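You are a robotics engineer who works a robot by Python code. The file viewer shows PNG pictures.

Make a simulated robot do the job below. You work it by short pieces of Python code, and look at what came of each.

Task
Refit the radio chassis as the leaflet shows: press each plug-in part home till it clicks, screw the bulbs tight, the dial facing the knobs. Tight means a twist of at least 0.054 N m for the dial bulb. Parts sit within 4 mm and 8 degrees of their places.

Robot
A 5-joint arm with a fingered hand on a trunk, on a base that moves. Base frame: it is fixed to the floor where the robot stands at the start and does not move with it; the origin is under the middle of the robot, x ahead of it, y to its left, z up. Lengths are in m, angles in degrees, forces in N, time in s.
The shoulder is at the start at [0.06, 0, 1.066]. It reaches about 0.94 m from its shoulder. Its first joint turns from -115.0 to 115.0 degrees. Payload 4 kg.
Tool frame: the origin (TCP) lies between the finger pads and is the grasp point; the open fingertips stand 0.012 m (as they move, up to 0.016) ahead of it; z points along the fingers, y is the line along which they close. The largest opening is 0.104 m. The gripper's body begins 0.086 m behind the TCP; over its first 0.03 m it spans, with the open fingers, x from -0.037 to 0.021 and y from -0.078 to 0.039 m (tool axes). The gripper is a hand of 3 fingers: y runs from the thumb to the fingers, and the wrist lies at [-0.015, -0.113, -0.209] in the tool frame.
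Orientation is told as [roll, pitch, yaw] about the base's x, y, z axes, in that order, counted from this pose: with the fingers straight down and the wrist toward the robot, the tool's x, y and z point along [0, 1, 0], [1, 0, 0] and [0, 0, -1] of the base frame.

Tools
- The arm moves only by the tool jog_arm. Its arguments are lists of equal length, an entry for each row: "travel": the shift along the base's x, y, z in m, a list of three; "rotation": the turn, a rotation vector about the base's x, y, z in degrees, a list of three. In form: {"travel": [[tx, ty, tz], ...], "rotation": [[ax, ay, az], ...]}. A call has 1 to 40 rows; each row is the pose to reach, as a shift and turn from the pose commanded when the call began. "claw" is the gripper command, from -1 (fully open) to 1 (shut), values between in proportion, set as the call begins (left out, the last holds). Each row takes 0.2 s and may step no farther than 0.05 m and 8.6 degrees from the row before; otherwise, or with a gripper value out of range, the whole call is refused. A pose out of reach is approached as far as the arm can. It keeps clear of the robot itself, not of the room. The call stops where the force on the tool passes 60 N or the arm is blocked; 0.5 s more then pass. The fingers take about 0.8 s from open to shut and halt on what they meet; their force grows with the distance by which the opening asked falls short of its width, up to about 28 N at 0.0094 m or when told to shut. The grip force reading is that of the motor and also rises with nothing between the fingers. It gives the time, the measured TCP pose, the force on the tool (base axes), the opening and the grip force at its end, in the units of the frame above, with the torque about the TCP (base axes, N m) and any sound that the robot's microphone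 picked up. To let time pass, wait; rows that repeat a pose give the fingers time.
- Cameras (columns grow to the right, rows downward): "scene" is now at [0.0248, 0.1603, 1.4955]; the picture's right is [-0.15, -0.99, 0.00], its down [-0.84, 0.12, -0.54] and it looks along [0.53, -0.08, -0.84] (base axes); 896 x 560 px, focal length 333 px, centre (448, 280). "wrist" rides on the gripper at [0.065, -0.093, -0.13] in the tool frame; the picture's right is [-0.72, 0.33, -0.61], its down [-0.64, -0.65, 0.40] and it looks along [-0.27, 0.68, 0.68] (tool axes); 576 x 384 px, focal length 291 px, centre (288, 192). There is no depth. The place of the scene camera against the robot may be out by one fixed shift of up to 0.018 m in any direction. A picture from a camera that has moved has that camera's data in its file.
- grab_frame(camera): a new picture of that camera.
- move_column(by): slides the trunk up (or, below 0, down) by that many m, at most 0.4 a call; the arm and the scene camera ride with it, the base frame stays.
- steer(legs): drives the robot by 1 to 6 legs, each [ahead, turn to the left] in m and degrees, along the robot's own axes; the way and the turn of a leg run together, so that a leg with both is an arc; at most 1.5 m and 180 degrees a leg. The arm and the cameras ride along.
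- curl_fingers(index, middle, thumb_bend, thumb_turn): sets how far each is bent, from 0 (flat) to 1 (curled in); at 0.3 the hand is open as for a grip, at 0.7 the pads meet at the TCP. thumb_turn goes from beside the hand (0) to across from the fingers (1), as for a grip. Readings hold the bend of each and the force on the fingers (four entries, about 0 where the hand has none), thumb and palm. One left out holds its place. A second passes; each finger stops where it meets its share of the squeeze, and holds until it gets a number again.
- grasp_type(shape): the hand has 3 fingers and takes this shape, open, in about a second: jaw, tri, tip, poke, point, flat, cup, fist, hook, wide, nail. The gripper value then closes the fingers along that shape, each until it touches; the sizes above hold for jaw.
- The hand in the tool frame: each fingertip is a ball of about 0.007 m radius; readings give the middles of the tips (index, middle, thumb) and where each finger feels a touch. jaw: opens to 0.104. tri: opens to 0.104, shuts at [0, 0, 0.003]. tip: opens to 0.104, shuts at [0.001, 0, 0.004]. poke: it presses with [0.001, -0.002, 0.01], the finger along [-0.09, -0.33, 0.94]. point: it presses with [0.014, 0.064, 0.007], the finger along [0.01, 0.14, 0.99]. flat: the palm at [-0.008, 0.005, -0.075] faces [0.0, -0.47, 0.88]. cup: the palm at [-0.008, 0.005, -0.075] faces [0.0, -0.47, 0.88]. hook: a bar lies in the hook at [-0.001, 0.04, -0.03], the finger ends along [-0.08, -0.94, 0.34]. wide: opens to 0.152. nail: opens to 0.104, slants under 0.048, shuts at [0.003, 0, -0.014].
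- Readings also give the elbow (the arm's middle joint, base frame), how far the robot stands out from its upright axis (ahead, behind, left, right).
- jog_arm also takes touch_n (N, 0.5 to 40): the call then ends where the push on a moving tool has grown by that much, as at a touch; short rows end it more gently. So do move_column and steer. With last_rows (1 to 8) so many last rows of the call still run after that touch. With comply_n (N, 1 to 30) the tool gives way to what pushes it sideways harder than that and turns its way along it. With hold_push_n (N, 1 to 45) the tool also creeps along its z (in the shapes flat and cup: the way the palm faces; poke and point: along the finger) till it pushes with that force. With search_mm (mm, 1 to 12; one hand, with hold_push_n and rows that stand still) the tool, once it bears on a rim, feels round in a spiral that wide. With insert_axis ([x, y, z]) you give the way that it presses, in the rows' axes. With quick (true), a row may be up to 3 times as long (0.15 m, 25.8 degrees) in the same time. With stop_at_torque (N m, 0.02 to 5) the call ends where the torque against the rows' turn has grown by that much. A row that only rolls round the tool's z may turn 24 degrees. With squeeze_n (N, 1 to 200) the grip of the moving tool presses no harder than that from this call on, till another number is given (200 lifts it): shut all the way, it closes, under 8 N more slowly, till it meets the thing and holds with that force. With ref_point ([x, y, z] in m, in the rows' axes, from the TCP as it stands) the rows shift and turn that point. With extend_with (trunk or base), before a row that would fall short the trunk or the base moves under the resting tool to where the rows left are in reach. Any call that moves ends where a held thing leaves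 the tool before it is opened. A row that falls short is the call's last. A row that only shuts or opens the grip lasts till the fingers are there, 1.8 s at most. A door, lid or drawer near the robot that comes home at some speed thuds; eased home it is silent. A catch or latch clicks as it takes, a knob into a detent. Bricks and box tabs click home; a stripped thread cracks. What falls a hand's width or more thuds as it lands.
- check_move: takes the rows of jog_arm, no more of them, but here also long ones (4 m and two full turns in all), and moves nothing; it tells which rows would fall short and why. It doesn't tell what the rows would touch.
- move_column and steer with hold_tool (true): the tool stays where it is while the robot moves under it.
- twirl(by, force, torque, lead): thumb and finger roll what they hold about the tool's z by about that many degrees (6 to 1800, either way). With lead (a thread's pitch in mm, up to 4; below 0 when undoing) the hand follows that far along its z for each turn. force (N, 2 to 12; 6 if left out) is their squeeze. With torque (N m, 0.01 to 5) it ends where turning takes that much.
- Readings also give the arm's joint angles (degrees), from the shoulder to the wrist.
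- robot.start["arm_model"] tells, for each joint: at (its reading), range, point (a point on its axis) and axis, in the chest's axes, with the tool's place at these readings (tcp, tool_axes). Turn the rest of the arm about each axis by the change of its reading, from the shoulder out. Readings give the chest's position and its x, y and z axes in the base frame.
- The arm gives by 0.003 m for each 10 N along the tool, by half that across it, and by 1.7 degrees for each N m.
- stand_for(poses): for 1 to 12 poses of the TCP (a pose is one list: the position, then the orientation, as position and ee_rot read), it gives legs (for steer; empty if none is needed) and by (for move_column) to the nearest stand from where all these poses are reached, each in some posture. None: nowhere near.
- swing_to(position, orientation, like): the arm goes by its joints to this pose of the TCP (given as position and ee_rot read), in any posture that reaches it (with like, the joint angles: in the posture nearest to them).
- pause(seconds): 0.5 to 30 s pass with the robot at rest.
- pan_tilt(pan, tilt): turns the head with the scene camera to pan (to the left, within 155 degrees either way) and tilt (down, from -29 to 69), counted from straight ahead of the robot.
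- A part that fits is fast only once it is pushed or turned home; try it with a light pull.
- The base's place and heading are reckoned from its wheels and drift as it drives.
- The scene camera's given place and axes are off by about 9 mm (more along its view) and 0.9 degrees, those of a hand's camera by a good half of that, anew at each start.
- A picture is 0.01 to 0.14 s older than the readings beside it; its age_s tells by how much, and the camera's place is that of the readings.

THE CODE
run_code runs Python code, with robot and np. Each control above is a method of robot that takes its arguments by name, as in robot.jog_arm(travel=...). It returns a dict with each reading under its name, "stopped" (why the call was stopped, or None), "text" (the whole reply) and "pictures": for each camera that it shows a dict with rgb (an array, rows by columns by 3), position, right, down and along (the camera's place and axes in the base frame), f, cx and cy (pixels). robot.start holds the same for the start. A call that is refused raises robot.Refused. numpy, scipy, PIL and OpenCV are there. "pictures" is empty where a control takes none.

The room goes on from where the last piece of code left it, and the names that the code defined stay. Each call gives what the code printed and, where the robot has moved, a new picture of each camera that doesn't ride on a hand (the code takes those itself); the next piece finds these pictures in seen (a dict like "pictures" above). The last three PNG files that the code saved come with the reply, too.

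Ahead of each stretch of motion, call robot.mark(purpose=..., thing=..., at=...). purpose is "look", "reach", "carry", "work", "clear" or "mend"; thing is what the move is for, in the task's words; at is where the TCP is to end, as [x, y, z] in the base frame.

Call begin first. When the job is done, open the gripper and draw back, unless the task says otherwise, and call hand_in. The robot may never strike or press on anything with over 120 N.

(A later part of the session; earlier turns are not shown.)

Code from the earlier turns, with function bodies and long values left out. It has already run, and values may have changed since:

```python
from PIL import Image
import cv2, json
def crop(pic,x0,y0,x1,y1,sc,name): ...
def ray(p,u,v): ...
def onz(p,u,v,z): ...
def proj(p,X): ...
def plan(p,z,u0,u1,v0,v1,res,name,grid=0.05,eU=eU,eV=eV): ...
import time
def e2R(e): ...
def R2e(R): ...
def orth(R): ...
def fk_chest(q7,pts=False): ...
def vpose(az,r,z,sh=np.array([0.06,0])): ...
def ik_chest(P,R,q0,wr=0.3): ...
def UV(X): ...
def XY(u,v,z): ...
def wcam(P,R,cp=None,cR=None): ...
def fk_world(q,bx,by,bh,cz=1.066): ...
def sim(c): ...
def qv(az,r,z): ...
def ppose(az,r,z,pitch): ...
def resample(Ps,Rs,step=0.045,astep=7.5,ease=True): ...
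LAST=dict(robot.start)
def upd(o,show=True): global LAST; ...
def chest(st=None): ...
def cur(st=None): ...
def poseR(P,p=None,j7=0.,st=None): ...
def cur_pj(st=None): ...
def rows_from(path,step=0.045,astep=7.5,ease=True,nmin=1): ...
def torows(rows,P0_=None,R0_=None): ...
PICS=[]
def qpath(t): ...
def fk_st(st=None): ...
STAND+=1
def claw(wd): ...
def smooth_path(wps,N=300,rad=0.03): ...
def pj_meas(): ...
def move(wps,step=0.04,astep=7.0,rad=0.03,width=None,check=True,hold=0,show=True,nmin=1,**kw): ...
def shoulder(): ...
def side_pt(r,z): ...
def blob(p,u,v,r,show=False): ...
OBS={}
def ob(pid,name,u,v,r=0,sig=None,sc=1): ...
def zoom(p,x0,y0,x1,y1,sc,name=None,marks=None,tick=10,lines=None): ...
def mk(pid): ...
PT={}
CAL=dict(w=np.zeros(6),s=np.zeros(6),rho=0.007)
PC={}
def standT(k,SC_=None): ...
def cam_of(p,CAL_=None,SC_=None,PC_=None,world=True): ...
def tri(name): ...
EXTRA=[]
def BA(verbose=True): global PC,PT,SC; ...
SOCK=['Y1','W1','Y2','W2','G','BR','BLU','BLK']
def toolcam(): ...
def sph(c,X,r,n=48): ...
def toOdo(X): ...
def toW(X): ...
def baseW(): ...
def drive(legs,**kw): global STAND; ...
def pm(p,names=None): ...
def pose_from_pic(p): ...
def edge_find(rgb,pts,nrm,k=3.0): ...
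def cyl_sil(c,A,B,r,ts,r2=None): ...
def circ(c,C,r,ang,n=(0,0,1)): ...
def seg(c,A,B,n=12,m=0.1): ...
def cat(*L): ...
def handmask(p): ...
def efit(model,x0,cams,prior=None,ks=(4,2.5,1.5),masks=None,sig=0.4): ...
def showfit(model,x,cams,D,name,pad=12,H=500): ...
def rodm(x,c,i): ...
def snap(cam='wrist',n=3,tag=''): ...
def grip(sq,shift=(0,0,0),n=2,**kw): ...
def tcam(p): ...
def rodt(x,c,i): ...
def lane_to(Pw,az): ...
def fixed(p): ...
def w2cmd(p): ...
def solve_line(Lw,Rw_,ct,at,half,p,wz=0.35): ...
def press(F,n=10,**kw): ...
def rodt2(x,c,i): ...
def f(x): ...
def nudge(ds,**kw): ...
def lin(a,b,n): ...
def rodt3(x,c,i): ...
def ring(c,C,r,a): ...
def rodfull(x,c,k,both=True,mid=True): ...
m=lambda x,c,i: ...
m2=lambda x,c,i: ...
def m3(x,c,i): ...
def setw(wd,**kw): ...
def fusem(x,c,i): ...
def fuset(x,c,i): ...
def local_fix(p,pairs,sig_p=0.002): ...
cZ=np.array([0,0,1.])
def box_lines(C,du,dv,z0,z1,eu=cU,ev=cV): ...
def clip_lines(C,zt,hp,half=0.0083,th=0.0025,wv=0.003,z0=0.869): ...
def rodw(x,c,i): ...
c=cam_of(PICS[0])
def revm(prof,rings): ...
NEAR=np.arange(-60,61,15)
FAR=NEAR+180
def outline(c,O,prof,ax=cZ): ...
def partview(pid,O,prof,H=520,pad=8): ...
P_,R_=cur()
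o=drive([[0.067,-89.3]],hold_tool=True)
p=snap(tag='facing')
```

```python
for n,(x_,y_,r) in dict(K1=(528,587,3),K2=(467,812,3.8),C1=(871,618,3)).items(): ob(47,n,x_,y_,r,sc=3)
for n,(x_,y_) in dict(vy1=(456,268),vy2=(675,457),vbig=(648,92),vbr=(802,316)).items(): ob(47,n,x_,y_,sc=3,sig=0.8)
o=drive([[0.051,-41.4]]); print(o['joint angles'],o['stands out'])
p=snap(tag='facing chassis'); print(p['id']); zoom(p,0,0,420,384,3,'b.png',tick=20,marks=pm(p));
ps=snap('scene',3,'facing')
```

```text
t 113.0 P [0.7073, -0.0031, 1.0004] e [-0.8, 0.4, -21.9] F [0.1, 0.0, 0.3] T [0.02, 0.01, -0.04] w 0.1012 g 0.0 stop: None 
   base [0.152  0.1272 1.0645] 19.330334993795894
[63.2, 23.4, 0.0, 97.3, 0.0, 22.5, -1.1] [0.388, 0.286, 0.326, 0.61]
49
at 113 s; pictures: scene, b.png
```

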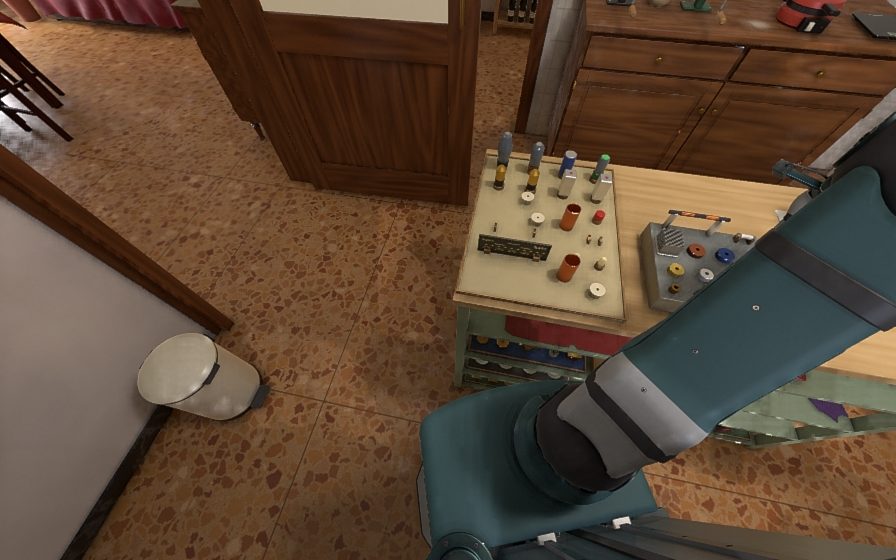

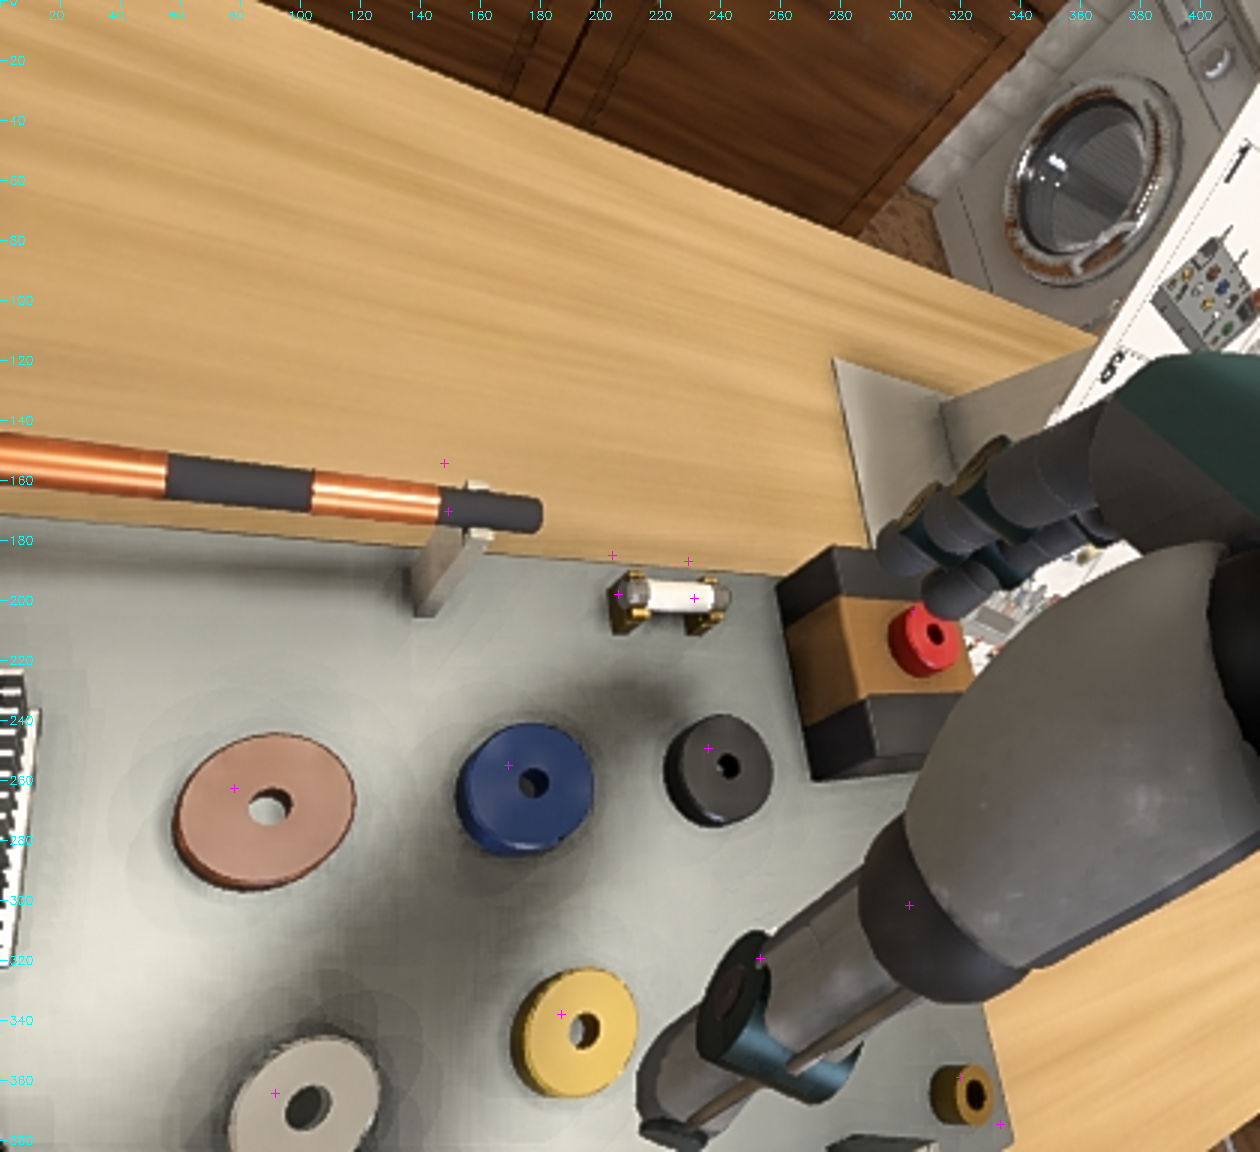

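```python
import io,contextlib
def quiet(f,*a,**k):
    with contextlib.redirect_stdout(io.StringIO()): return f(*a,**k)
RAD=dict(BR=0.018,BLU=0.018,BLK=0.018,Y1=0.0175,Y2=0.0175,W1=0.016,W2=0.016,G=0.017,RED=0.013,L1=0.0095,L2=0.0095,K1=0.0165,K2=0.0165,K3=0.0165)
HOLE={k:0.0045 for k in RAD}; HOLE.update(L1=0.005,L2=0.005,K1=0.003,K2=0.003,K3=0.003)
def auto_sock(p,name,uv=None,ks=(2.5,1.5),rec=True,mask=None,free=True,hole=True):
    c=cam_of(p); X=PT[name].copy()
    if uv is not None: X=onz(c,uv[0],uv[1],X[2])
    def m(x,c,i):
        C=np.array([x[0],x[1],X[2]]); L=[circ(c,C-cZ*0.0003,x[3],np.arange(100,261,8))]
        if hole: L.append(circ(c,C,x[2],np.arange(0,360,15)))
        return cat(*L)
    x,D=quiet(efit,m,[X[0],X[1],HOLE[name],RAD[name]],[c],[0.003,0.003,0.0005 if free else 1e-4,0.001 if free else 1e-4],ks=ks,masks=[handmask(p) if mask is None else mask])
    q=proj(c,np.array([x[0],x[1],X[2]]))
    print('  ',p['id'],name,'n',D[0][2].sum(),'uv',q.round(1),'d mm',(UV(np.r_[x[:2]-PT[name][:2],0])[:2]*1000).round(1),'r',(x[2:]*1000).round(2))
    if rec and D[0][2].sum()>=12: OBS[(p['id'],name)]=(q,0.2)
    return q,x
for n,(x_,y_) in dict(BR=(271,805),BLU=(534,782),BLK=(728,766),Y2=(584,1030),W1=(308,1105),RED=(935,634),L2=(976,1095)).items(): ob(49,n,x_,y_,sc=3,sig=0.5)
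for n,(x_,y_) in dict(pRn=(481,534),pRf=(478,485),fLn=(640,613),fRn=(711,617),cFR=(1013,1141)).items(): ob(49,n,x_,y_,sc=3,sig=0.5)
t0=time.time(); sd=BA(False); print(time.time()-t0)
rr={}
for (pid,n) in list(OBS):
    if n in RAD and PICS[pid]['cam']=='wrist':
        q,x=auto_sock(PICS[pid],n,OBS[(pid,n)][0]); rr.setdefault(n,[]).append(x[2:])
for n in rr: print(n,np.median(rr[n],0)*1000)
```

```text
14.04800271987915
   5 Y2 n 45 uv [ 58.1 121.6] d mm [ 0.  -0.1] r [ 4.08 14.93]
   5 W2 n 45 uv [125.3 130.1] d mm [-0.1  0.1] r [ 4.   13.62]
   5 G n 45 uv [179.  134.5] d mm [-0.1  0.2] r [ 3.87 16.4 ]
   5 BLU n 45 uv [46.9 69.3] d mm [-0.  -0.1] r [ 4.08 17.44]
   5 BLK n 45 uv [114.4  84. ] d mm [-0.  0.] r [ 4.01 17.46]
   5 RED n 45 uv [177.8  56.6] d mm [ 0.1 -0.1] r [ 3.97 12.64]
   5 L2 n 37 uv [189.6 171.6] d mm [ 0. -0.] r [4.38 8.78]
   6 Y1 n 45 uv [147.1 240.9] d mm [-0.6  0.2] r [ 4.16 14.99]
   6 W1 n 45 uv [203.6 245.2] d mm [-0.1  0.1] r [ 4.05 13.58]
   6 Y2 n 45 uv [249.4 248.8] d mm [-0.1 -0.1] r [ 3.9  15.13]
   6 W2 n 45 uv [286.9 251.7] d mm [-0.1 -0. ] r [ 3.74 13.66]
   6 BR n 45 uv [198.  193.6] d mm [-0.  -0.1] r [ 3.9  17.79]
   6 BLU n 45 uv [241.4 201.6] d mm [-0.  0.] r [ 3.78 17.63]
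   6 L1 n 45 uv [131.1 292.3] d mm [0.1 0.1] r [4.63 9.06]
   8 K1 n 45 uv [51.6 86. ] d mm [ 0.1 -0. ] r [ 3.03 17.29]
   8 K2 n 45 uv [ 47.5 143.4] d mm [-0.  0.] r [ 3.04 17.19]
   8 K3 n 40 uv [111.1 366.5] d mm [ 0.1 -0.1] r [ 3.12 17.13]
   8 L1 n 45 uv [266.6 369.6] d mm [-0.1  0.1] r [4.45 8.91]
   8 Y2 n 45 uv [348.1 341.3] d mm [-0.  0.] r [ 3.78 15.21]
   8 W2 n 45 uv [376.4 349.1] d mm [ 0.1 -0.1] r [ 3.73 13.87]
   8 G n 44 uv [401.7 353.5] d mm [-0.  -0.1] r [ 3.84 16.85]
   10 K1 n 45 uv [251.2 200.7] d mm [0.4 0.1] r [ 2.72 17.2 ]
   10 K2 n 45 uv [246.2 248.9] d mm [-0.   0.1] r [ 2.7  17.22]
   11 K2 n 20 uv [293.8 273.5] d mm [-0.  -0.6] r [ 3.04 17.21]
   17 BR n 28 uv [202.2 377. ] d mm [-0.2  0.1] r [ 4.18 17.79]
   18 BR n 36 uv [197.2 371.9] d mm [-0.1 -0.1] r [ 4.26 17.75]
   19 BR n 37 uv [216.2 366. ] d mm [-0.1 -0. ] r [ 4.28 17.67]
   30 BR n 45 uv [203.2 332.6] d mm [ 0.  -0.1] r [ 4.29 17.85]
   30 BLU n 37 uv [269.3 373.9] d mm [ 0.1 -0. ] r [ 4.13 17.54]
   31 K1 n 45 uv [73.2 69.8] d mm [ 0.1 -0. ] r [ 3.13 17.27]
   31 K2 n 44 uv [ 33.  138.6] d mm [0.1 0. ] r [ 3.22 17.18]
   34 BLU n 45 uv [139.9 287. ] d mm [-0.2  0.2] r [ 4.34 17.61]
   34 BLK n 45 uv [219.8 340.9] d mm [-0.2  0.3] r [ 4.3  17.73]
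   46 K1 n 42 uv [175.5 195.5] d mm [-0.1 -0.1] r [ 3.03 17.2 ]
   46 K2 n 45 uv [155.1 270.3] d mm [ 0.1 -0. ] r [ 3.15 17.13]
   45 BLK n 32 uv [174.5 375.8] d mm [0.1 0. ] r [ 4.28 17.88]
   45 RED n 33 uv [291.2 376.4] d mm [-0.3 -0.4] r [ 4.17 12.43]
   47 K1 n 42 uv [176.3 195.9] d mm [-0.1 -0.1] r [ 3.05 17.23]
   47 K2 n 45 uv [156.  270.9] d mm [-0.  -0.1] r [ 3.16 17.16]
   49 BR n 44 uv [ 90.3 268.8] d mm [-0.5 -0.2] r [ 4.29 18.02]
   49 BLU n 45 uv [178.  261.1] d mm [-0.4 -0.1] r [ 4.23 17.94]
   49 BLK n 45 uv [243.  255.4] d mm [-0.2 -0.1] r [ 4.01 17.58]
   49 Y2 n 36 uv [194.9 343.6] d mm [-0.2  0. ] r [ 4.19 15.5 ]
   49 W1 n 26 uv [102.9 369.3] d mm [-0.4 -0.1] r [ 4.24 14.62]
   49 RED n 16 uv [311.8 210.8] d mm [ 0.3 -0.4] r [ 4.51 13.02]
   49 L2 n 45 uv [325.2 365. ] d mm [ 0.  -0.1] r [4.46 8.96]
Y2 [ 3.9928 15.1731]
W2 [ 3.7391 13.6602]
G [ 3.8541 16.6286]
BLU [ 4.128  17.6131]
BLK [ 4.1474 17.653 ]
RED [ 4.1717 12.6429]
L2 [4.4221 8.8687]
Y1 [ 4.1575 14.9915]
W1 [ 4.1434 14.0987]
BR [ 4.2672 17.7864]
L1 [4.5399 8.9862]
K1 [ 3.0345 17.2282]
K2 [ 3.0951 17.1858]
K3 [ 3.1155 17.1306]
at 113 s; pictures: none, as the robot has not moved
```

```python
for n in rr: RAD[n]=float(np.median(rr[n],0)[1]); HOLE[n]=0.0042 if n in SOCK+['RED'] else float(np.median(rr[n],0)[0])
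sd=BA(True)
PART={}
def fitpart(name,pids,x0,prof,rings,out,prior=None,extra_masks=None):
    pp=[PICS[i] for i in pids]; cams=[cam_of(q) for q in pp]; m=revm(prof,rings)
    x0=np.r_[UV(PT[name])[:2],x0]
    x,D=efit(m,x0,cams,prior or [0.002,0.002]+[0.003]*(len(x0)-2),masks=[handmask(q) for q in pp],ks=(3,2.5,2,1.5))
    PART[name]=x; return showfit(m,x,cams,D,out,H=330)
ims=[]
# plug: z0,z1,r, holder z top, bottom, r
ims.append(fitpart('plug',[8,31,17,20],[0.8365,0.857,0.012,0.8355,0.825,0.013],[(2,3,4,4)],[(3,4,FAR),(2,4,NEAR),(6,7,NEAR),(5,7,NEAR)],None))
ims.append(fitpart('cap',[8,31,46],[0.865,0.906,0.0155],[(2,3,4,4)],[(3,4,FAR)],None,prior=[0.002,0.002,1e-5,0.003,0.002]))
ims.append(fitpart('vy1',[10,11,46,47],[0.855,0.888,0.014,0.836,0.013,0.898,0.005,0.825,0.016],[(2,3,4,4),(5,2,6,6)],[(2,4,NEAR),(5,6,NEAR),(9,10,NEAR),(3,4,NEAR)],None))
W=max(i.shape[1] for i in ims); Image.fromarray(np.vstack([np.pad(i,((0,0),(0,W-i.shape[1]),(0,0))) for i in ims])).save('a.png')
Image.fromarray(np.hstack([partview(i,PT['vbig'],[(0.942,0.005),(0.933,0.013),(0.895,0.021),(0.858,0.015),(0.836,0.016),(0.825,0.015)],H=700) for i in(11,46)])).save('b.png')
Image.fromarray(np.hstack([partview(i,PT['vbr'],[(0.92,0.006),(0.91,0.015),(0.858,0.015),(0.836,0.016),(0.825,0.015)],H=700) for i in(11,46)])).save('c.png')
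```

```text
cost 69.5671294640916 674
w [2.5 0.2 2. ] [ 0.2  -0.53 -0.03] sd [2.6 2.4 3.7] [0.15 0.13 0.16]
s [-7.4 -4.1 -0.3] [-0.24  0.25  0.89] sd [3.  3.4 3.7] [0.11 0.15 0.21]
rho 0.007
stand 1 [ 1.1 -6.1] -0.72
stand 2 [ 2.8 -6.2] -0.78
stand 3 [ 1.5 -5.7] -0.8
stand 4 [ 3.4 -8. ] -0.82
stand 5 [-3.8 -7.8] -0.66
stand 6 [-2.3 -6.6] -0.65
stand 7 [-5.6 -8.1] -0.41
stand 8 [-1.9 -4.9] -0.47
stand 9 [-1.1 -6.7] 0.09
stand 10 [-0.6 -5.5] 0.16
stand 0 [0. 0.] 0.0
{(18, 'cBL'): array([1.2, 0. ]), (49, 'fRn'): array([ 1.5, -0.3])}
  efit n 206 rms px 0.26 x [0.7861 0.0233 0.8394 0.8557 0.0122 0.8395 0.8253 0.0123] sd mm [0.07 0.05 0.18 0.14 0.04 0.37 0.37 0.18]
  efit n 62 rms px 0.31 x [0.9468 0.111  0.865  0.9042 0.016 ] sd mm [0.58 0.09 0.01 0.41 0.1 ]
  efit n 207 rms px 0.40 x [0.8706 0.2929 0.8444 0.873  0.0131 0.8371 0.013  0.898  0.005  0.8272 0.0162] sd mm [0.21 0.06 0.53 0.42 0.06 0.33 0.09 3.   3.   0.51 0.3 ]
at 113 s; pictures: a.png, b.png, c.png
```

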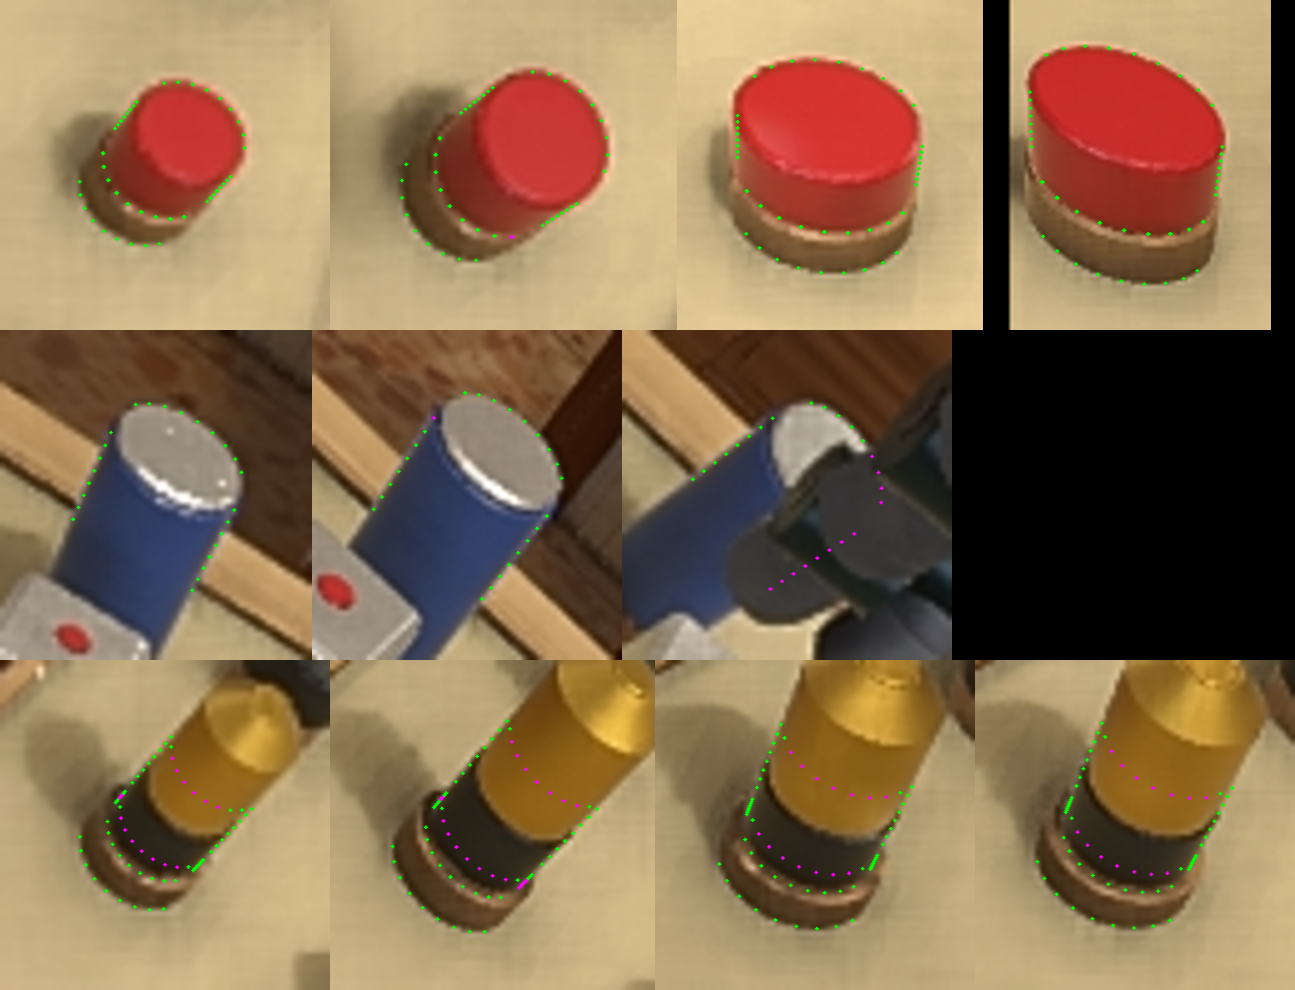

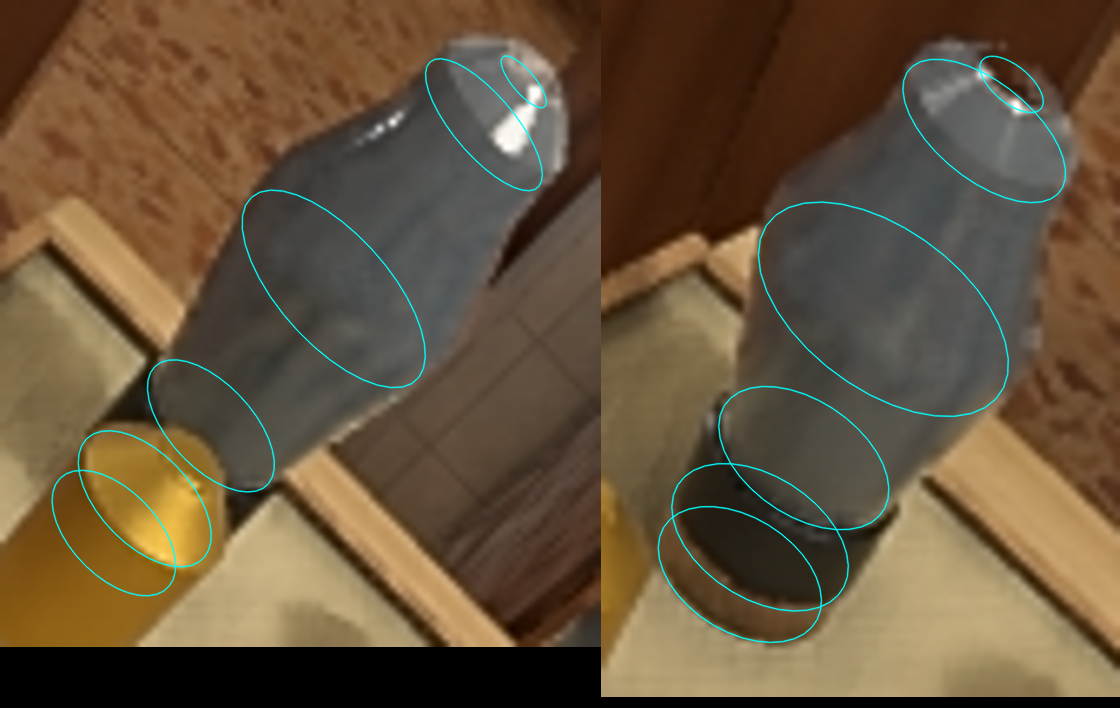

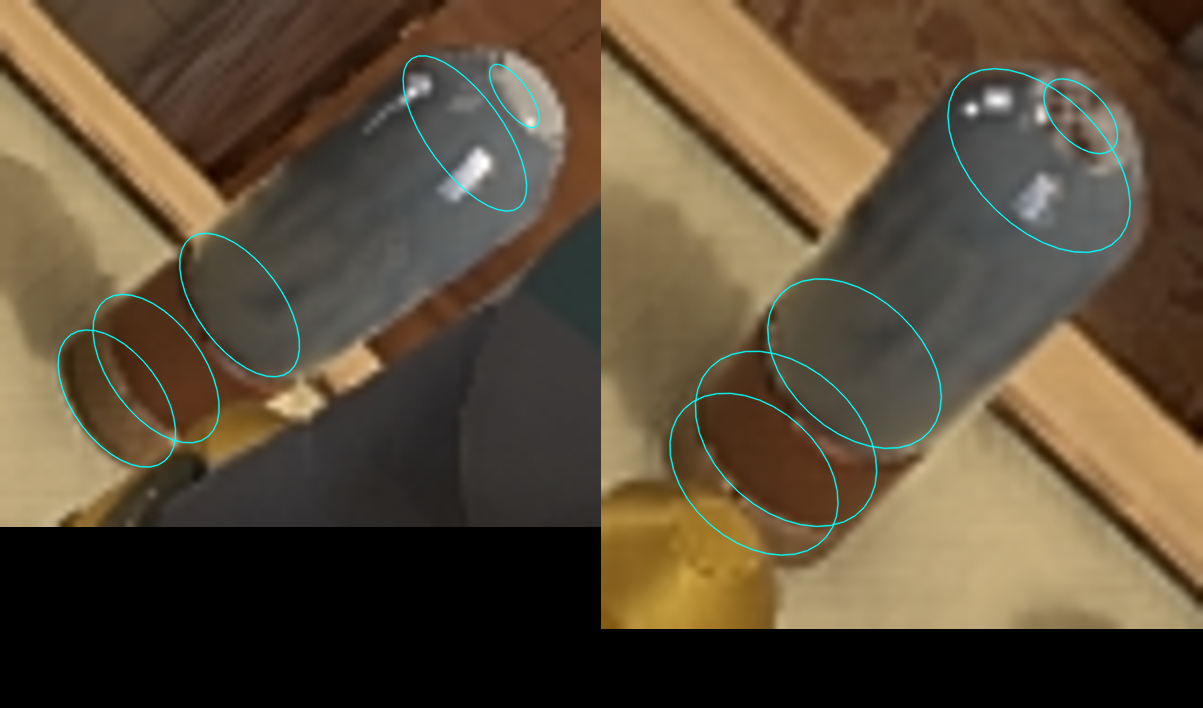

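```python
EXTRA.append(lambda X,S_,C:(C['w'][:3]-np.array([0.0019,0.0016,0.0012]))/0.0006)
sd=BA(False); print(CAL['w'][:3]*1000,np.degrees(CAL['w'][3:]),UV(PT['BLU']),UV(PT['cFL']))
def refit(name,pids,x0,prof,rings,prior=None): return quiet(fitpart,name,pids,x0,prof,rings,None,prior)
refit('plug',[8,31,17,20],[0.8385,0.8557,0.0122,0.8375,0.8253,0.0123],[(2,3,4,4)],[(3,4,FAR),(2,4,NEAR),(6,7,NEAR)]); print(PART['plug'])
refit('cap',[8,31,46],[0.865,0.9045,0.016],[(2,3,4,4)],[(3,4,FAR)],[0.003,0.002,1e-5,0.003,0.002]); print(PART['cap'])
def goW(ws,ref=None,**kw):
    """move through world points; tied to picture ref (default: the stand's fit)"""
    f_=w2cmd(ref)[0] if ref is not None else toOdo
    return move([(f_(w[0]),w[1],w[2]) if isinstance(w,tuple) else f_(w) for w in ws],**kw)
def toolxy(Pw,dx=0,dy=0):
    """TCP place that puts the world point at (dx,dy) in the upright tool"""
    Rz,t=standT(STAND); R=Rz@poseR(toOdo(Pw)); return np.asarray(Pw)-R@np.array([dx,dy,0])
capc=XY(*PART['cap'][:2],0.885)
T=toolxy(capc,-0.002)
robot.mark(purpose='reach',thing='blue capacitor',at=toOdo(T).tolist())
goW([T*[1,1,0]+[0,0,0.99],T*[1,1,0]+[0,0,0.926]],rad=0.06,width=0.052,step=0.045)
p=snap(tag='cap pre'); print(p['id'],LAST['joint angles'])
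zoom(p,60,60,400,384,3.2,'a.png',tick=20,marks=pm(p));
```

```text
[1.937  1.5132 1.2346] [ 0.199  -0.5271 -0.0331] [ 0.6844 -0.2403  0.8814] [ 0.5474 -0.0842  0.8678]
[0.7859 0.0246 0.8391 0.8555 0.0122 0.8375 0.8261 0.0128]
[0.9466 0.1124 0.865  0.9039 0.016 ]
t 116.2 P [0.8464, 0.444, 0.9269] e [0.0, 0.1, 16.6] F [0.4, -0.7, 0.6] T [-0.02, -0.02, 0.03] w 0.0512 g 0.1 stop: None {"joints allow a turn about the tool's z of": [0.0, 0.0]}
   err mm [0.  1.4 0.9] rot [-0.04  0.1  -0.03]
51 [23.8, 50.8, 0.0, 63.8, 0.0, 28.5, 0.1]
at 116 s; pictures: scene, a.png
```

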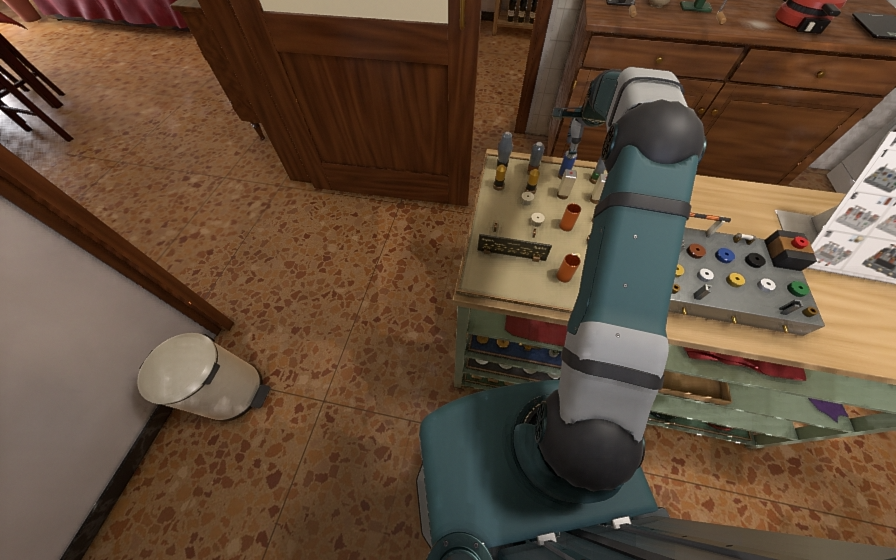

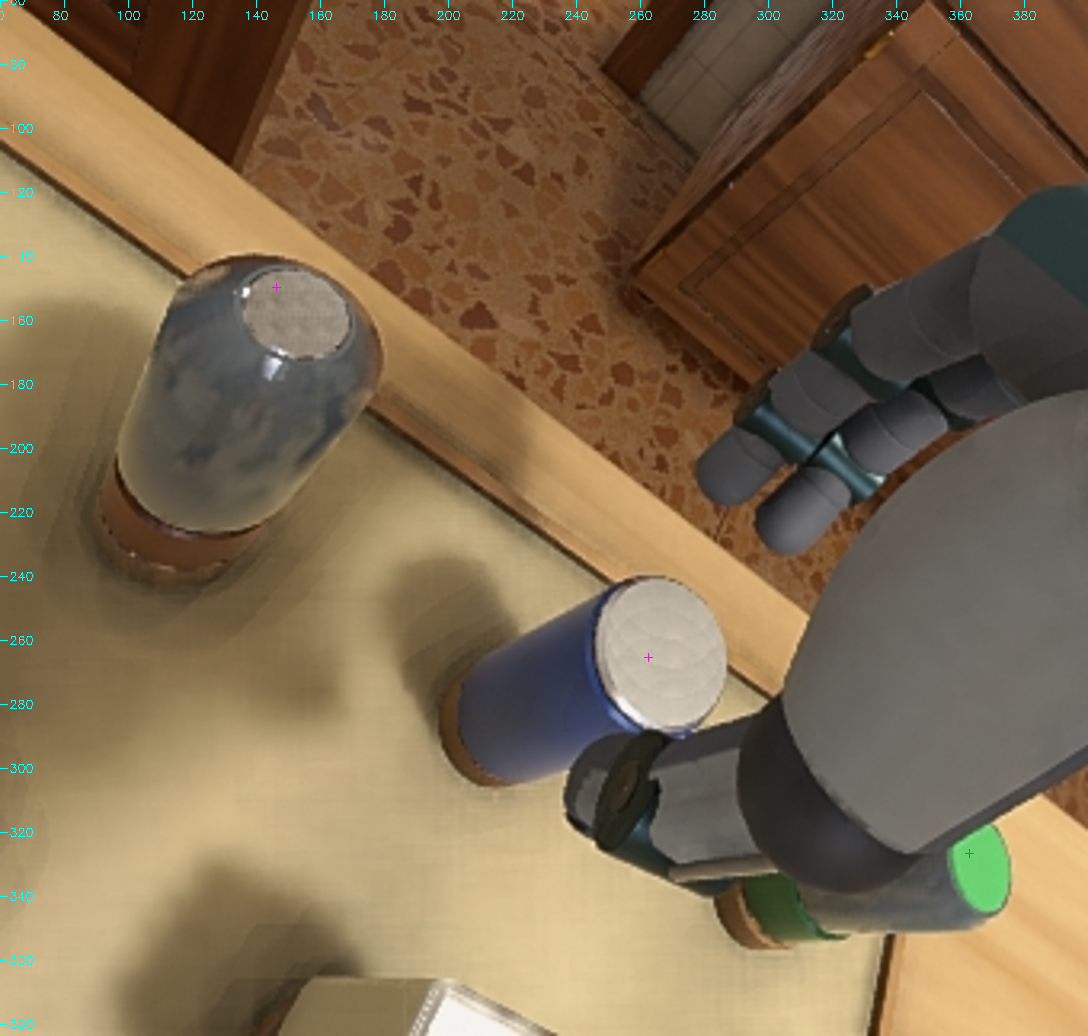

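```python
for n,(x_,y_) in dict(cap=(661,654),vbr=(297,313),eye=(980,867)).items(): ob(51,n,60+x_/3.2,60+y_/3.2,sig=0.4)
for k in [(i,'vbr') for i in(0,4,7,10,11,46,47)]: OBS[k]=(OBS[k][0],1.5)
sd=BA(False); print(PC[51][:3]*1000,UV(PT['cap']),UV(PT['vbr']),UV(PT['eye']))
def handmask(p):
    if p['cam']!='wrist': return np.zeros(p['rgb'].shape[:2],bool)
    m=np.zeros((384,576),np.uint8); tc=toolcam(); T=np.array(p['st']['fingertips'])
    cv2.fillPoly(m,[np.int32([[576,140],[400,112],[365,130],[362,178],[335,195],[312,230],[300,272],[288,290],[293,325],[330,342],[430,280],[470,384],[576,384]])],1)
    def cap_(A,B,r):
        for t in np.linspace(0,1,12):
            X=A+(B-A)*t; uv=proj(tc,X); rr=291*r/((X-tc['position'])@tc['along']); cv2.circle(m,(int(round(uv[0]-1.5)),int(round(uv[1]))),int(np.ceil(rr)),1,-1)
    nail=p['st']['shape']=='nail'
    for t in T[:2]:
        if t[2]<-0.03: continue
        k1=t+([0,0.018,-0.014] if nail else [0,0.009,-0.021]); cap_(t,k1,0.0085); cap_(k1,np.array([t[0],max(0.035,t[1]+0.012),-0.05]),0.011)
    t=T[2]; k1=t+([0,-0.022,-0.012] if nail else [0,-0.006,-0.023]); cap_(t,k1,0.0098); cap_(k1,np.array([0.003,-0.045,-0.055]),0.0125)
    return m>0
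def cylw(x,c,i):
    O=XY(x[0],x[1],0)
    return cat(cyl_sil(c,O+cZ*x[2],O+cZ*x[3],x[4],np.linspace(0.05,0.95,16)),circ(c,O+cZ*x[3],x[4],np.arange(110,251,10)),circ(c,O+cZ*x[2],x[4],np.arange(-70,71,10)))
pp=[PICS[i] for i in(31,51)]; cams=[cam_of(q) for q in pp]
hm31=np.zeros((384,576),np.uint8); cv2.fillPoly(hm31,[np.int32([[208,70],[233,92],[225,112],[200,146],[168,135],[193,84]])],1)
x,D=efit(cylw,[*UV(PT['cap'])[:2],0.8385,0.904,0.016],cams,[0.002,0.002,0.001,0.003,0.001],masks=[hm31>0,handmask(p)],ks=(3,2.5,2,1.5)); showfit(cylw,x,cams,D,'a.png'); PART['cap']=x
def descend_to(p,Xw,at,n=4,**kw):
    """relative move that brings the world point Xw to the tool point at"""
    Pw,Rw=fixed(p); d=UV(np.asarray(Xw)-(Pw+Rw@np.array(at,float))); print('  go mm',(d*1000).round(1))
    f=min(0.6,max(0.2,0.012/abs(d[2]))) if abs(d[2])>1e-6 else 1
    k=max(1,n//3); return nudge(lin((0,0,0),(d[0],d[1],d[2]*k/n),k)+lin((d[0],d[1],d[2]*k/n),tuple(d),n-k),**kw)
descend_to(p,XY(x[0],x[1],0.885),[-0.002,0,0])
o=grip(18,n=1)
p=snap(tag='cap gripped'); print(p['id'],UV(fixed(p)[0]))
zoom(p,160,160,380,350,5,'b.png',tick=20);
```

```text
[-0.0121  0.3717  0.1351] [0.9436 0.1072 0.9037] [0.9478 0.1966 0.9207] [0.9415 0.0176 0.9088]
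  efit n 93 rms px 0.34 x [0.944  0.1069 0.8411 0.9038 0.0159] sd mm [0.13 0.07 0.39 0.17 0.06]
  go mm [ -0.5  -2.6 -40.1]
t 117.5 P [0.847, 0.4415, 0.8877] e [0.0, 0.1, 16.6] F [0.0, -0.7, -0.1] T [-0.01, 0.0, 0.02] w 0.0512 g 0.1 stop: None {"joints allow a turn about the tool's z of": [0.0, 0.0]}
t 119.3 P [0.8471, 0.4417, 0.8874] e [0.0, 0.1, 16.6] F [-0.3, 0.4, 0.0] T [-0.01, -0.04, -0.01] w 0.0257 g 17.9 stop: None {'mean force': [0.21, 0.13, -0.11], 'touch': [[0.004, 0.0136, 0.0038], [-0.0103, 0.0144, 0.0042], [-0.0008, -0.0167, 0.0022]], "joints allow a turn about the tool's z of": [0.0, 0.0]}
   fingers [10.1, 6.2, 0.1, 0.0, 15.8, 0.1] [[0.0061, 0.0184, 0.0043], [-0.0107, 0.0187, 0.004], [0.001, -0.0207, 0.0031]] {'touch': [[0.004, 0.0136, 0.0038], [-0.0103, 0.0144, 0.0042], [-0.0008, -0.0167, 0.0022]]}
52 [0.9445 0.1106 0.8865]
at 119 s; pictures: scene, a.png, b.png
```

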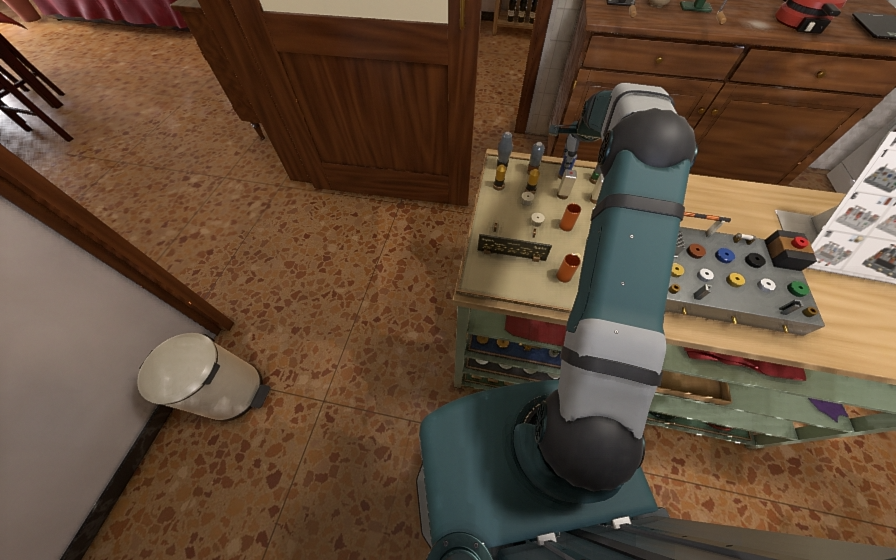

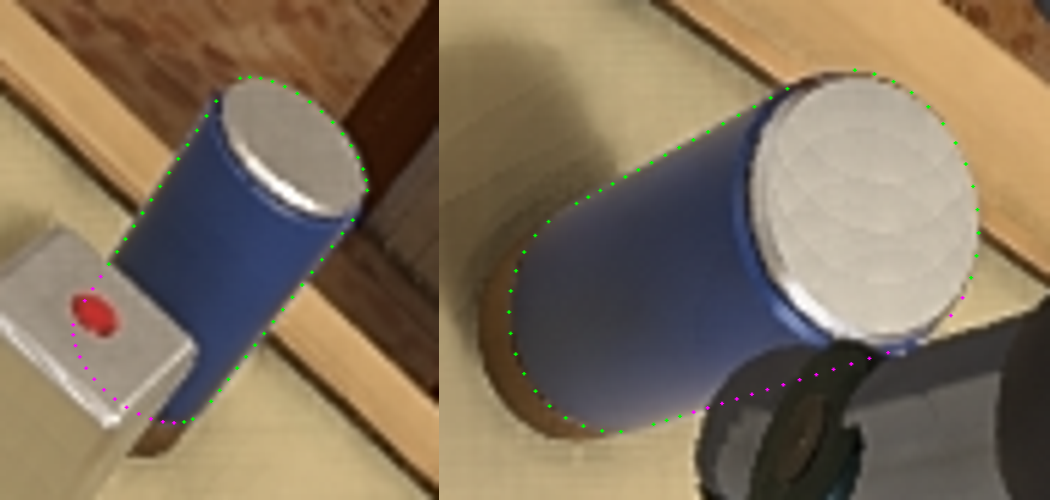

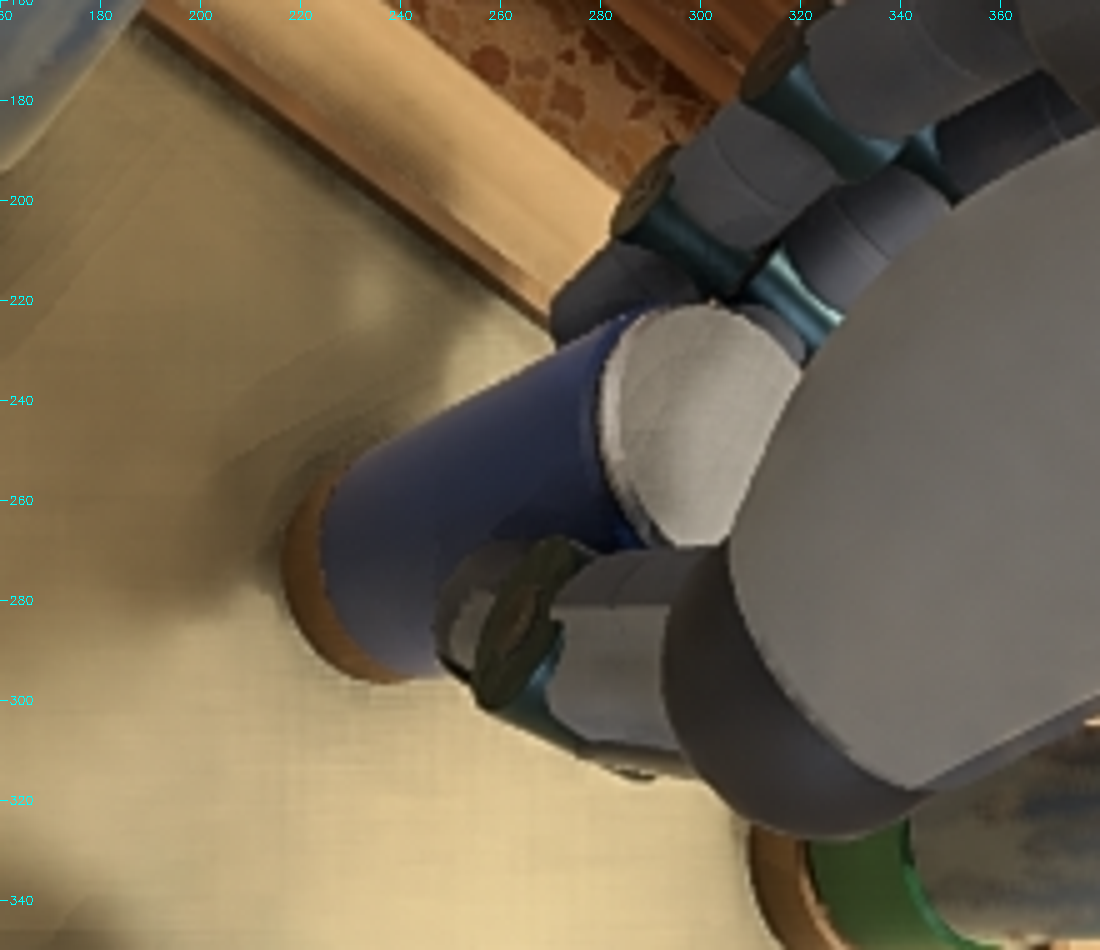

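```python
def held_model(prof,rings):
    """x: bottom centre in the tool (3), lean (2). prof: (h0,h1,r0,r1,n); rings: (h,r,angles)"""
    def m(x,c,i):
        a=np.array([x[3],x[4],-1]); a/=np.linalg.norm(a); L=[]
        for h0,h1,r0,r1,n in prof: L.append(cyl_sil(c,x[:3]+a*h0,x[:3]+a*h1,r0,np.linspace(0.08,0.92,n),r1))
        for h,r,ang in rings: L.append(circ(c,x[:3]+a*h,r,ang,a))
        return cat(*L)
    return m
def axis_of(x): a=np.array([x[3],x[4],-1]); return a/np.linalg.norm(a)
capm=held_model([(0,0.062,0.0159,0.0159,18)],[(0.0,0.0157,np.arange(-72,73,8)),(0.0635,0.0152,np.arange(110,251,10)),(0.0625,0.0150,np.arange(-70,71,10))])
tc=tcam(p); x0,D=efit(capm,[-0.002,-0.001,0.0465,0,0],[tc],[0.003,0.003,0.0007,0.02,0.02],masks=[handmask(p)]); a=showfit(capm,x0,[tc],D,None)
def carry(sockW,xh,hover,zc,ref=None,lift=0.022,step=0.045,**kw):
    """lift straight, arc over at height zc, end with the part's bottom centre hover above sockW"""
    P_,R_=cur(); T=toolxy(sockW,xh[0],xh[1])+[0,0,xh[2]+hover]; To=toOdo(T)
    nudge(lin((0,0,0),(0,0,lift),3))
    return move([[P_[0],P_[1],zc],[To[0],To[1],zc],To],rad=[min(0.05,zc-P_[2]-lift),min(0.05,zc-To[2]-0.012)],step=step,**kw)
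robot.mark(purpose='carry',thing='blue capacitor',at=toOdo(PT['BLU']+[0,0,x0[2]]).tolist())
carry(PT['BLU'],x0,0.018,1.015)
p=snap(tag='cap over'); print(p['id'],LAST['fingertips'])
tc=tcam(p); x,D=efit(capm,x0,[tc],[0.003,0.003,0.0007,0.04,0.04],masks=[handmask(p)]); b=showfit(capm,x,[tc],D,None)
Image.fromarray(np.hstack([a,b])).save('a.png'); zoom(p,60,100,400,384,3.4,'b.png',tick=20,marks=pm(p));
```

```text
efit n 36 rms px 0.30 x [-0.0028 -0.0006  0.0462  0.0038 -0.01  ] sd mm [0.2  0.29 0.65 3.7  5.6 ]
t 120.4 P [0.8465, 0.441, 0.9093] e [0.0, 0.1, 16.6] F [0.6, -0.4, -0.3] T [-0.02, 0.0, 0.02] w 0.0256 g 18.0 stop: None {'touch': [[0.0042, 0.0137, 0.0049], [-0.0098, 0.0149, 0.0039], [-0.0013, -0.0163, 0.0017]], "joints allow a turn about the tool's z of": [0.0, 0.0]}
t 123.8 P [0.7258, 0.0203, 0.9459] e [0.2, 0.1, -20.4] F [0.3, -0.3, -0.3] T [-0.01, 0.01, -0.03] w 0.0256 g 18.1 stop: None {'touch': [[0.0043, 0.0144, 0.0036], [-0.0097, 0.0154, 0.0042], [-0.0012, -0.0156, 0.0023]], "joints allow a turn about the tool's z of": [0.0, 0.0]}
   err mm [ 0.4 -0.3 -0.7] rot [ 0.22  0.03 -0.25]
53 [[0.0061, 0.0181, 0.0028], [-0.0107, 0.0187, 0.004], [-0.0001, -0.021, 0.0039]]
  efit n 31 rms px 0.22 x [-0.0029 -0.0008  0.046   0.0009 -0.0119] sd mm [0.2  0.28 0.66 3.66 5.29]
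at 124 s; pictures: scene, a.png, b.png
```

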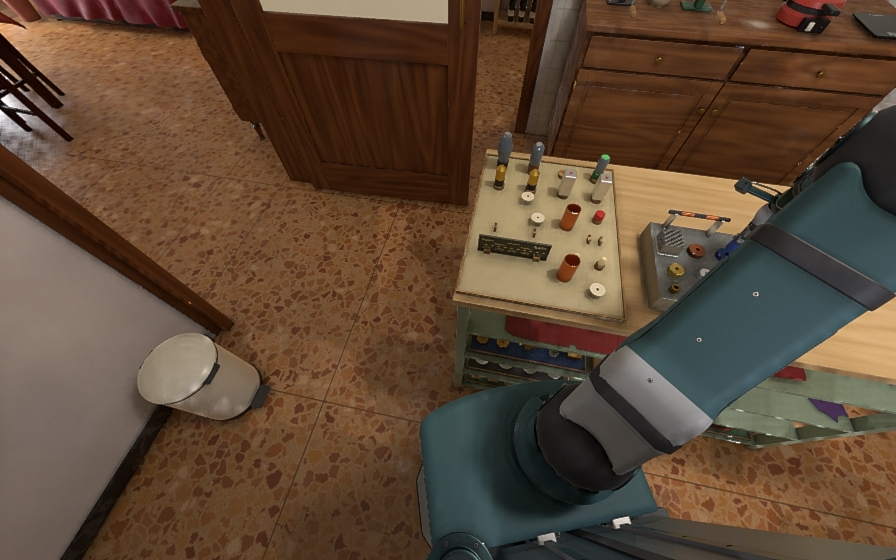

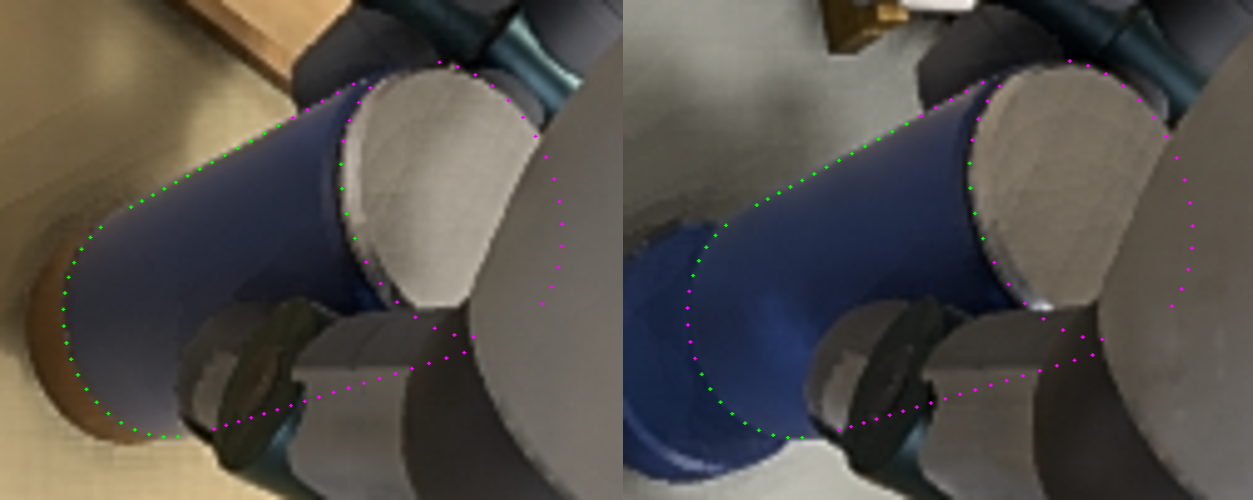

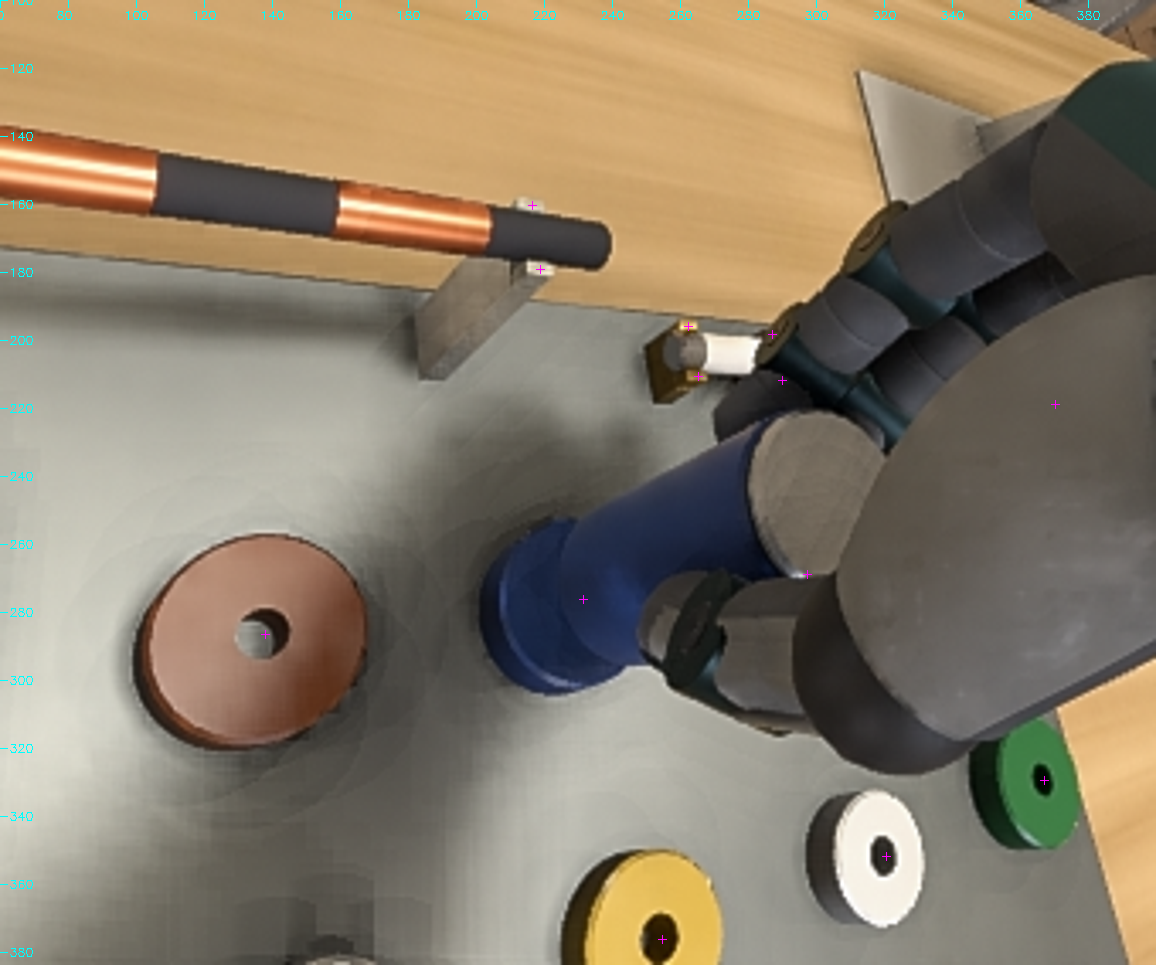

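```python
def fix_socks(p,names,mask=None):
    pairs=[]
    for n in names:
        q,x_=auto_sock(p,n,ks=(3,2,1.5),mask=mask,free=False)
        if (p['id'],n) in OBS: pairs.append((PT[n],q))
    local_fix(p,pairs,0.0015)
fix_socks(p,['BR','Y2','W2','G'])
def insert(p,sockW,xh,spig=0.011,touch=4,over=0.004,n=9):
    Pw,Rw=fixed(p); a=axis_of(xh); tip=Pw+Rw@(xh[:3]-a*spig*0.5); bot=Pw+Rw@xh[:3]
    d=UV(np.asarray(sockW)-tip); dz=sockW[2]-bot[2]; print('  lateral mm',(d[:2]*1000).round(1),'down',round(dz*1000,1),'lean deg',np.degrees(UV(Rw@a)[:2]).round(1))
    z0=cur()[0][2]; gap=max(0.002,-dz-spig-0.003)
    o=nudge(lin((0,0,0),(d[0],d[1],-gap),2)+lin((d[0],d[1],-gap),(d[0],d[1],dz-over),n),touch_n=touch)
    print('  left to seat mm %.1f'%(1000*(cur()[0][2]-z0-dz)),o['finger forces']); return z0+dz
robot.mark(purpose='work',thing='blue capacitor: press into its socket',at=toOdo(PT['BLU']+[0,0,x[2]]).tolist())
zs=insert(p,PT['BLU'],x)
p=snap(tag='cap in mouth'); zoom(p,160,180,380,350,5,'b.png',tick=20,marks=pm(p));
```

```text
53 BR n 45 uv [137.2 286.5] d mm [0.2 0.5] r [ 4.26 17.69]
   53 Y2 n 31 uv [254.  376.4] d mm [0.2 0.8] r [ 4.18 15.01]
   53 W2 n 38 uv [319.7 351.9] d mm [0.3 1. ] r [ 4.09 13.6 ]
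   53 G n 39 uv [366.5 329.4] d mm [0.4 0.9] r [ 4.07 16.51]
  local fix mm [-0.2165 -0.4586  0.4155] res [-0.1  0.1  0.  -0.1  0.1 -0.1 -0.   0.1]
  lateral mm [0.6 1.5] down -17.7 lean deg [-0.5  0.4]
t 126.7 P [0.7268, 0.0215, 0.9279] e [0.2, 0.2, -20.3] F [1.5, 0.3, -1.3] T [0.02, 0.05, -0.03] w 0.0256 g 17.8 stop: stopped in row 11: the force on the tool changed by as much as was asked; the commanded pose now lies on the row's line, as far along as the tool got {'touch': [[0.0034, 0.0137, 0.0043], [-0.0094, 0.015, 0.0037], [-0.0007, -0.0162, 0.0023]], "joints allow a turn about the tool's z of": [0.0, 0.0], 'heard': 'snap', 'stopped in row 11': "the force on the tool changed by as much as was asked; the commanded pose now lies on the row's line, as far along as the tool got"}
  left to seat mm -0.1 [10.9, 6.9, 0.0, 0.0, 16.0, 0.0]
at 127 s; pictures: scene, b.png
```

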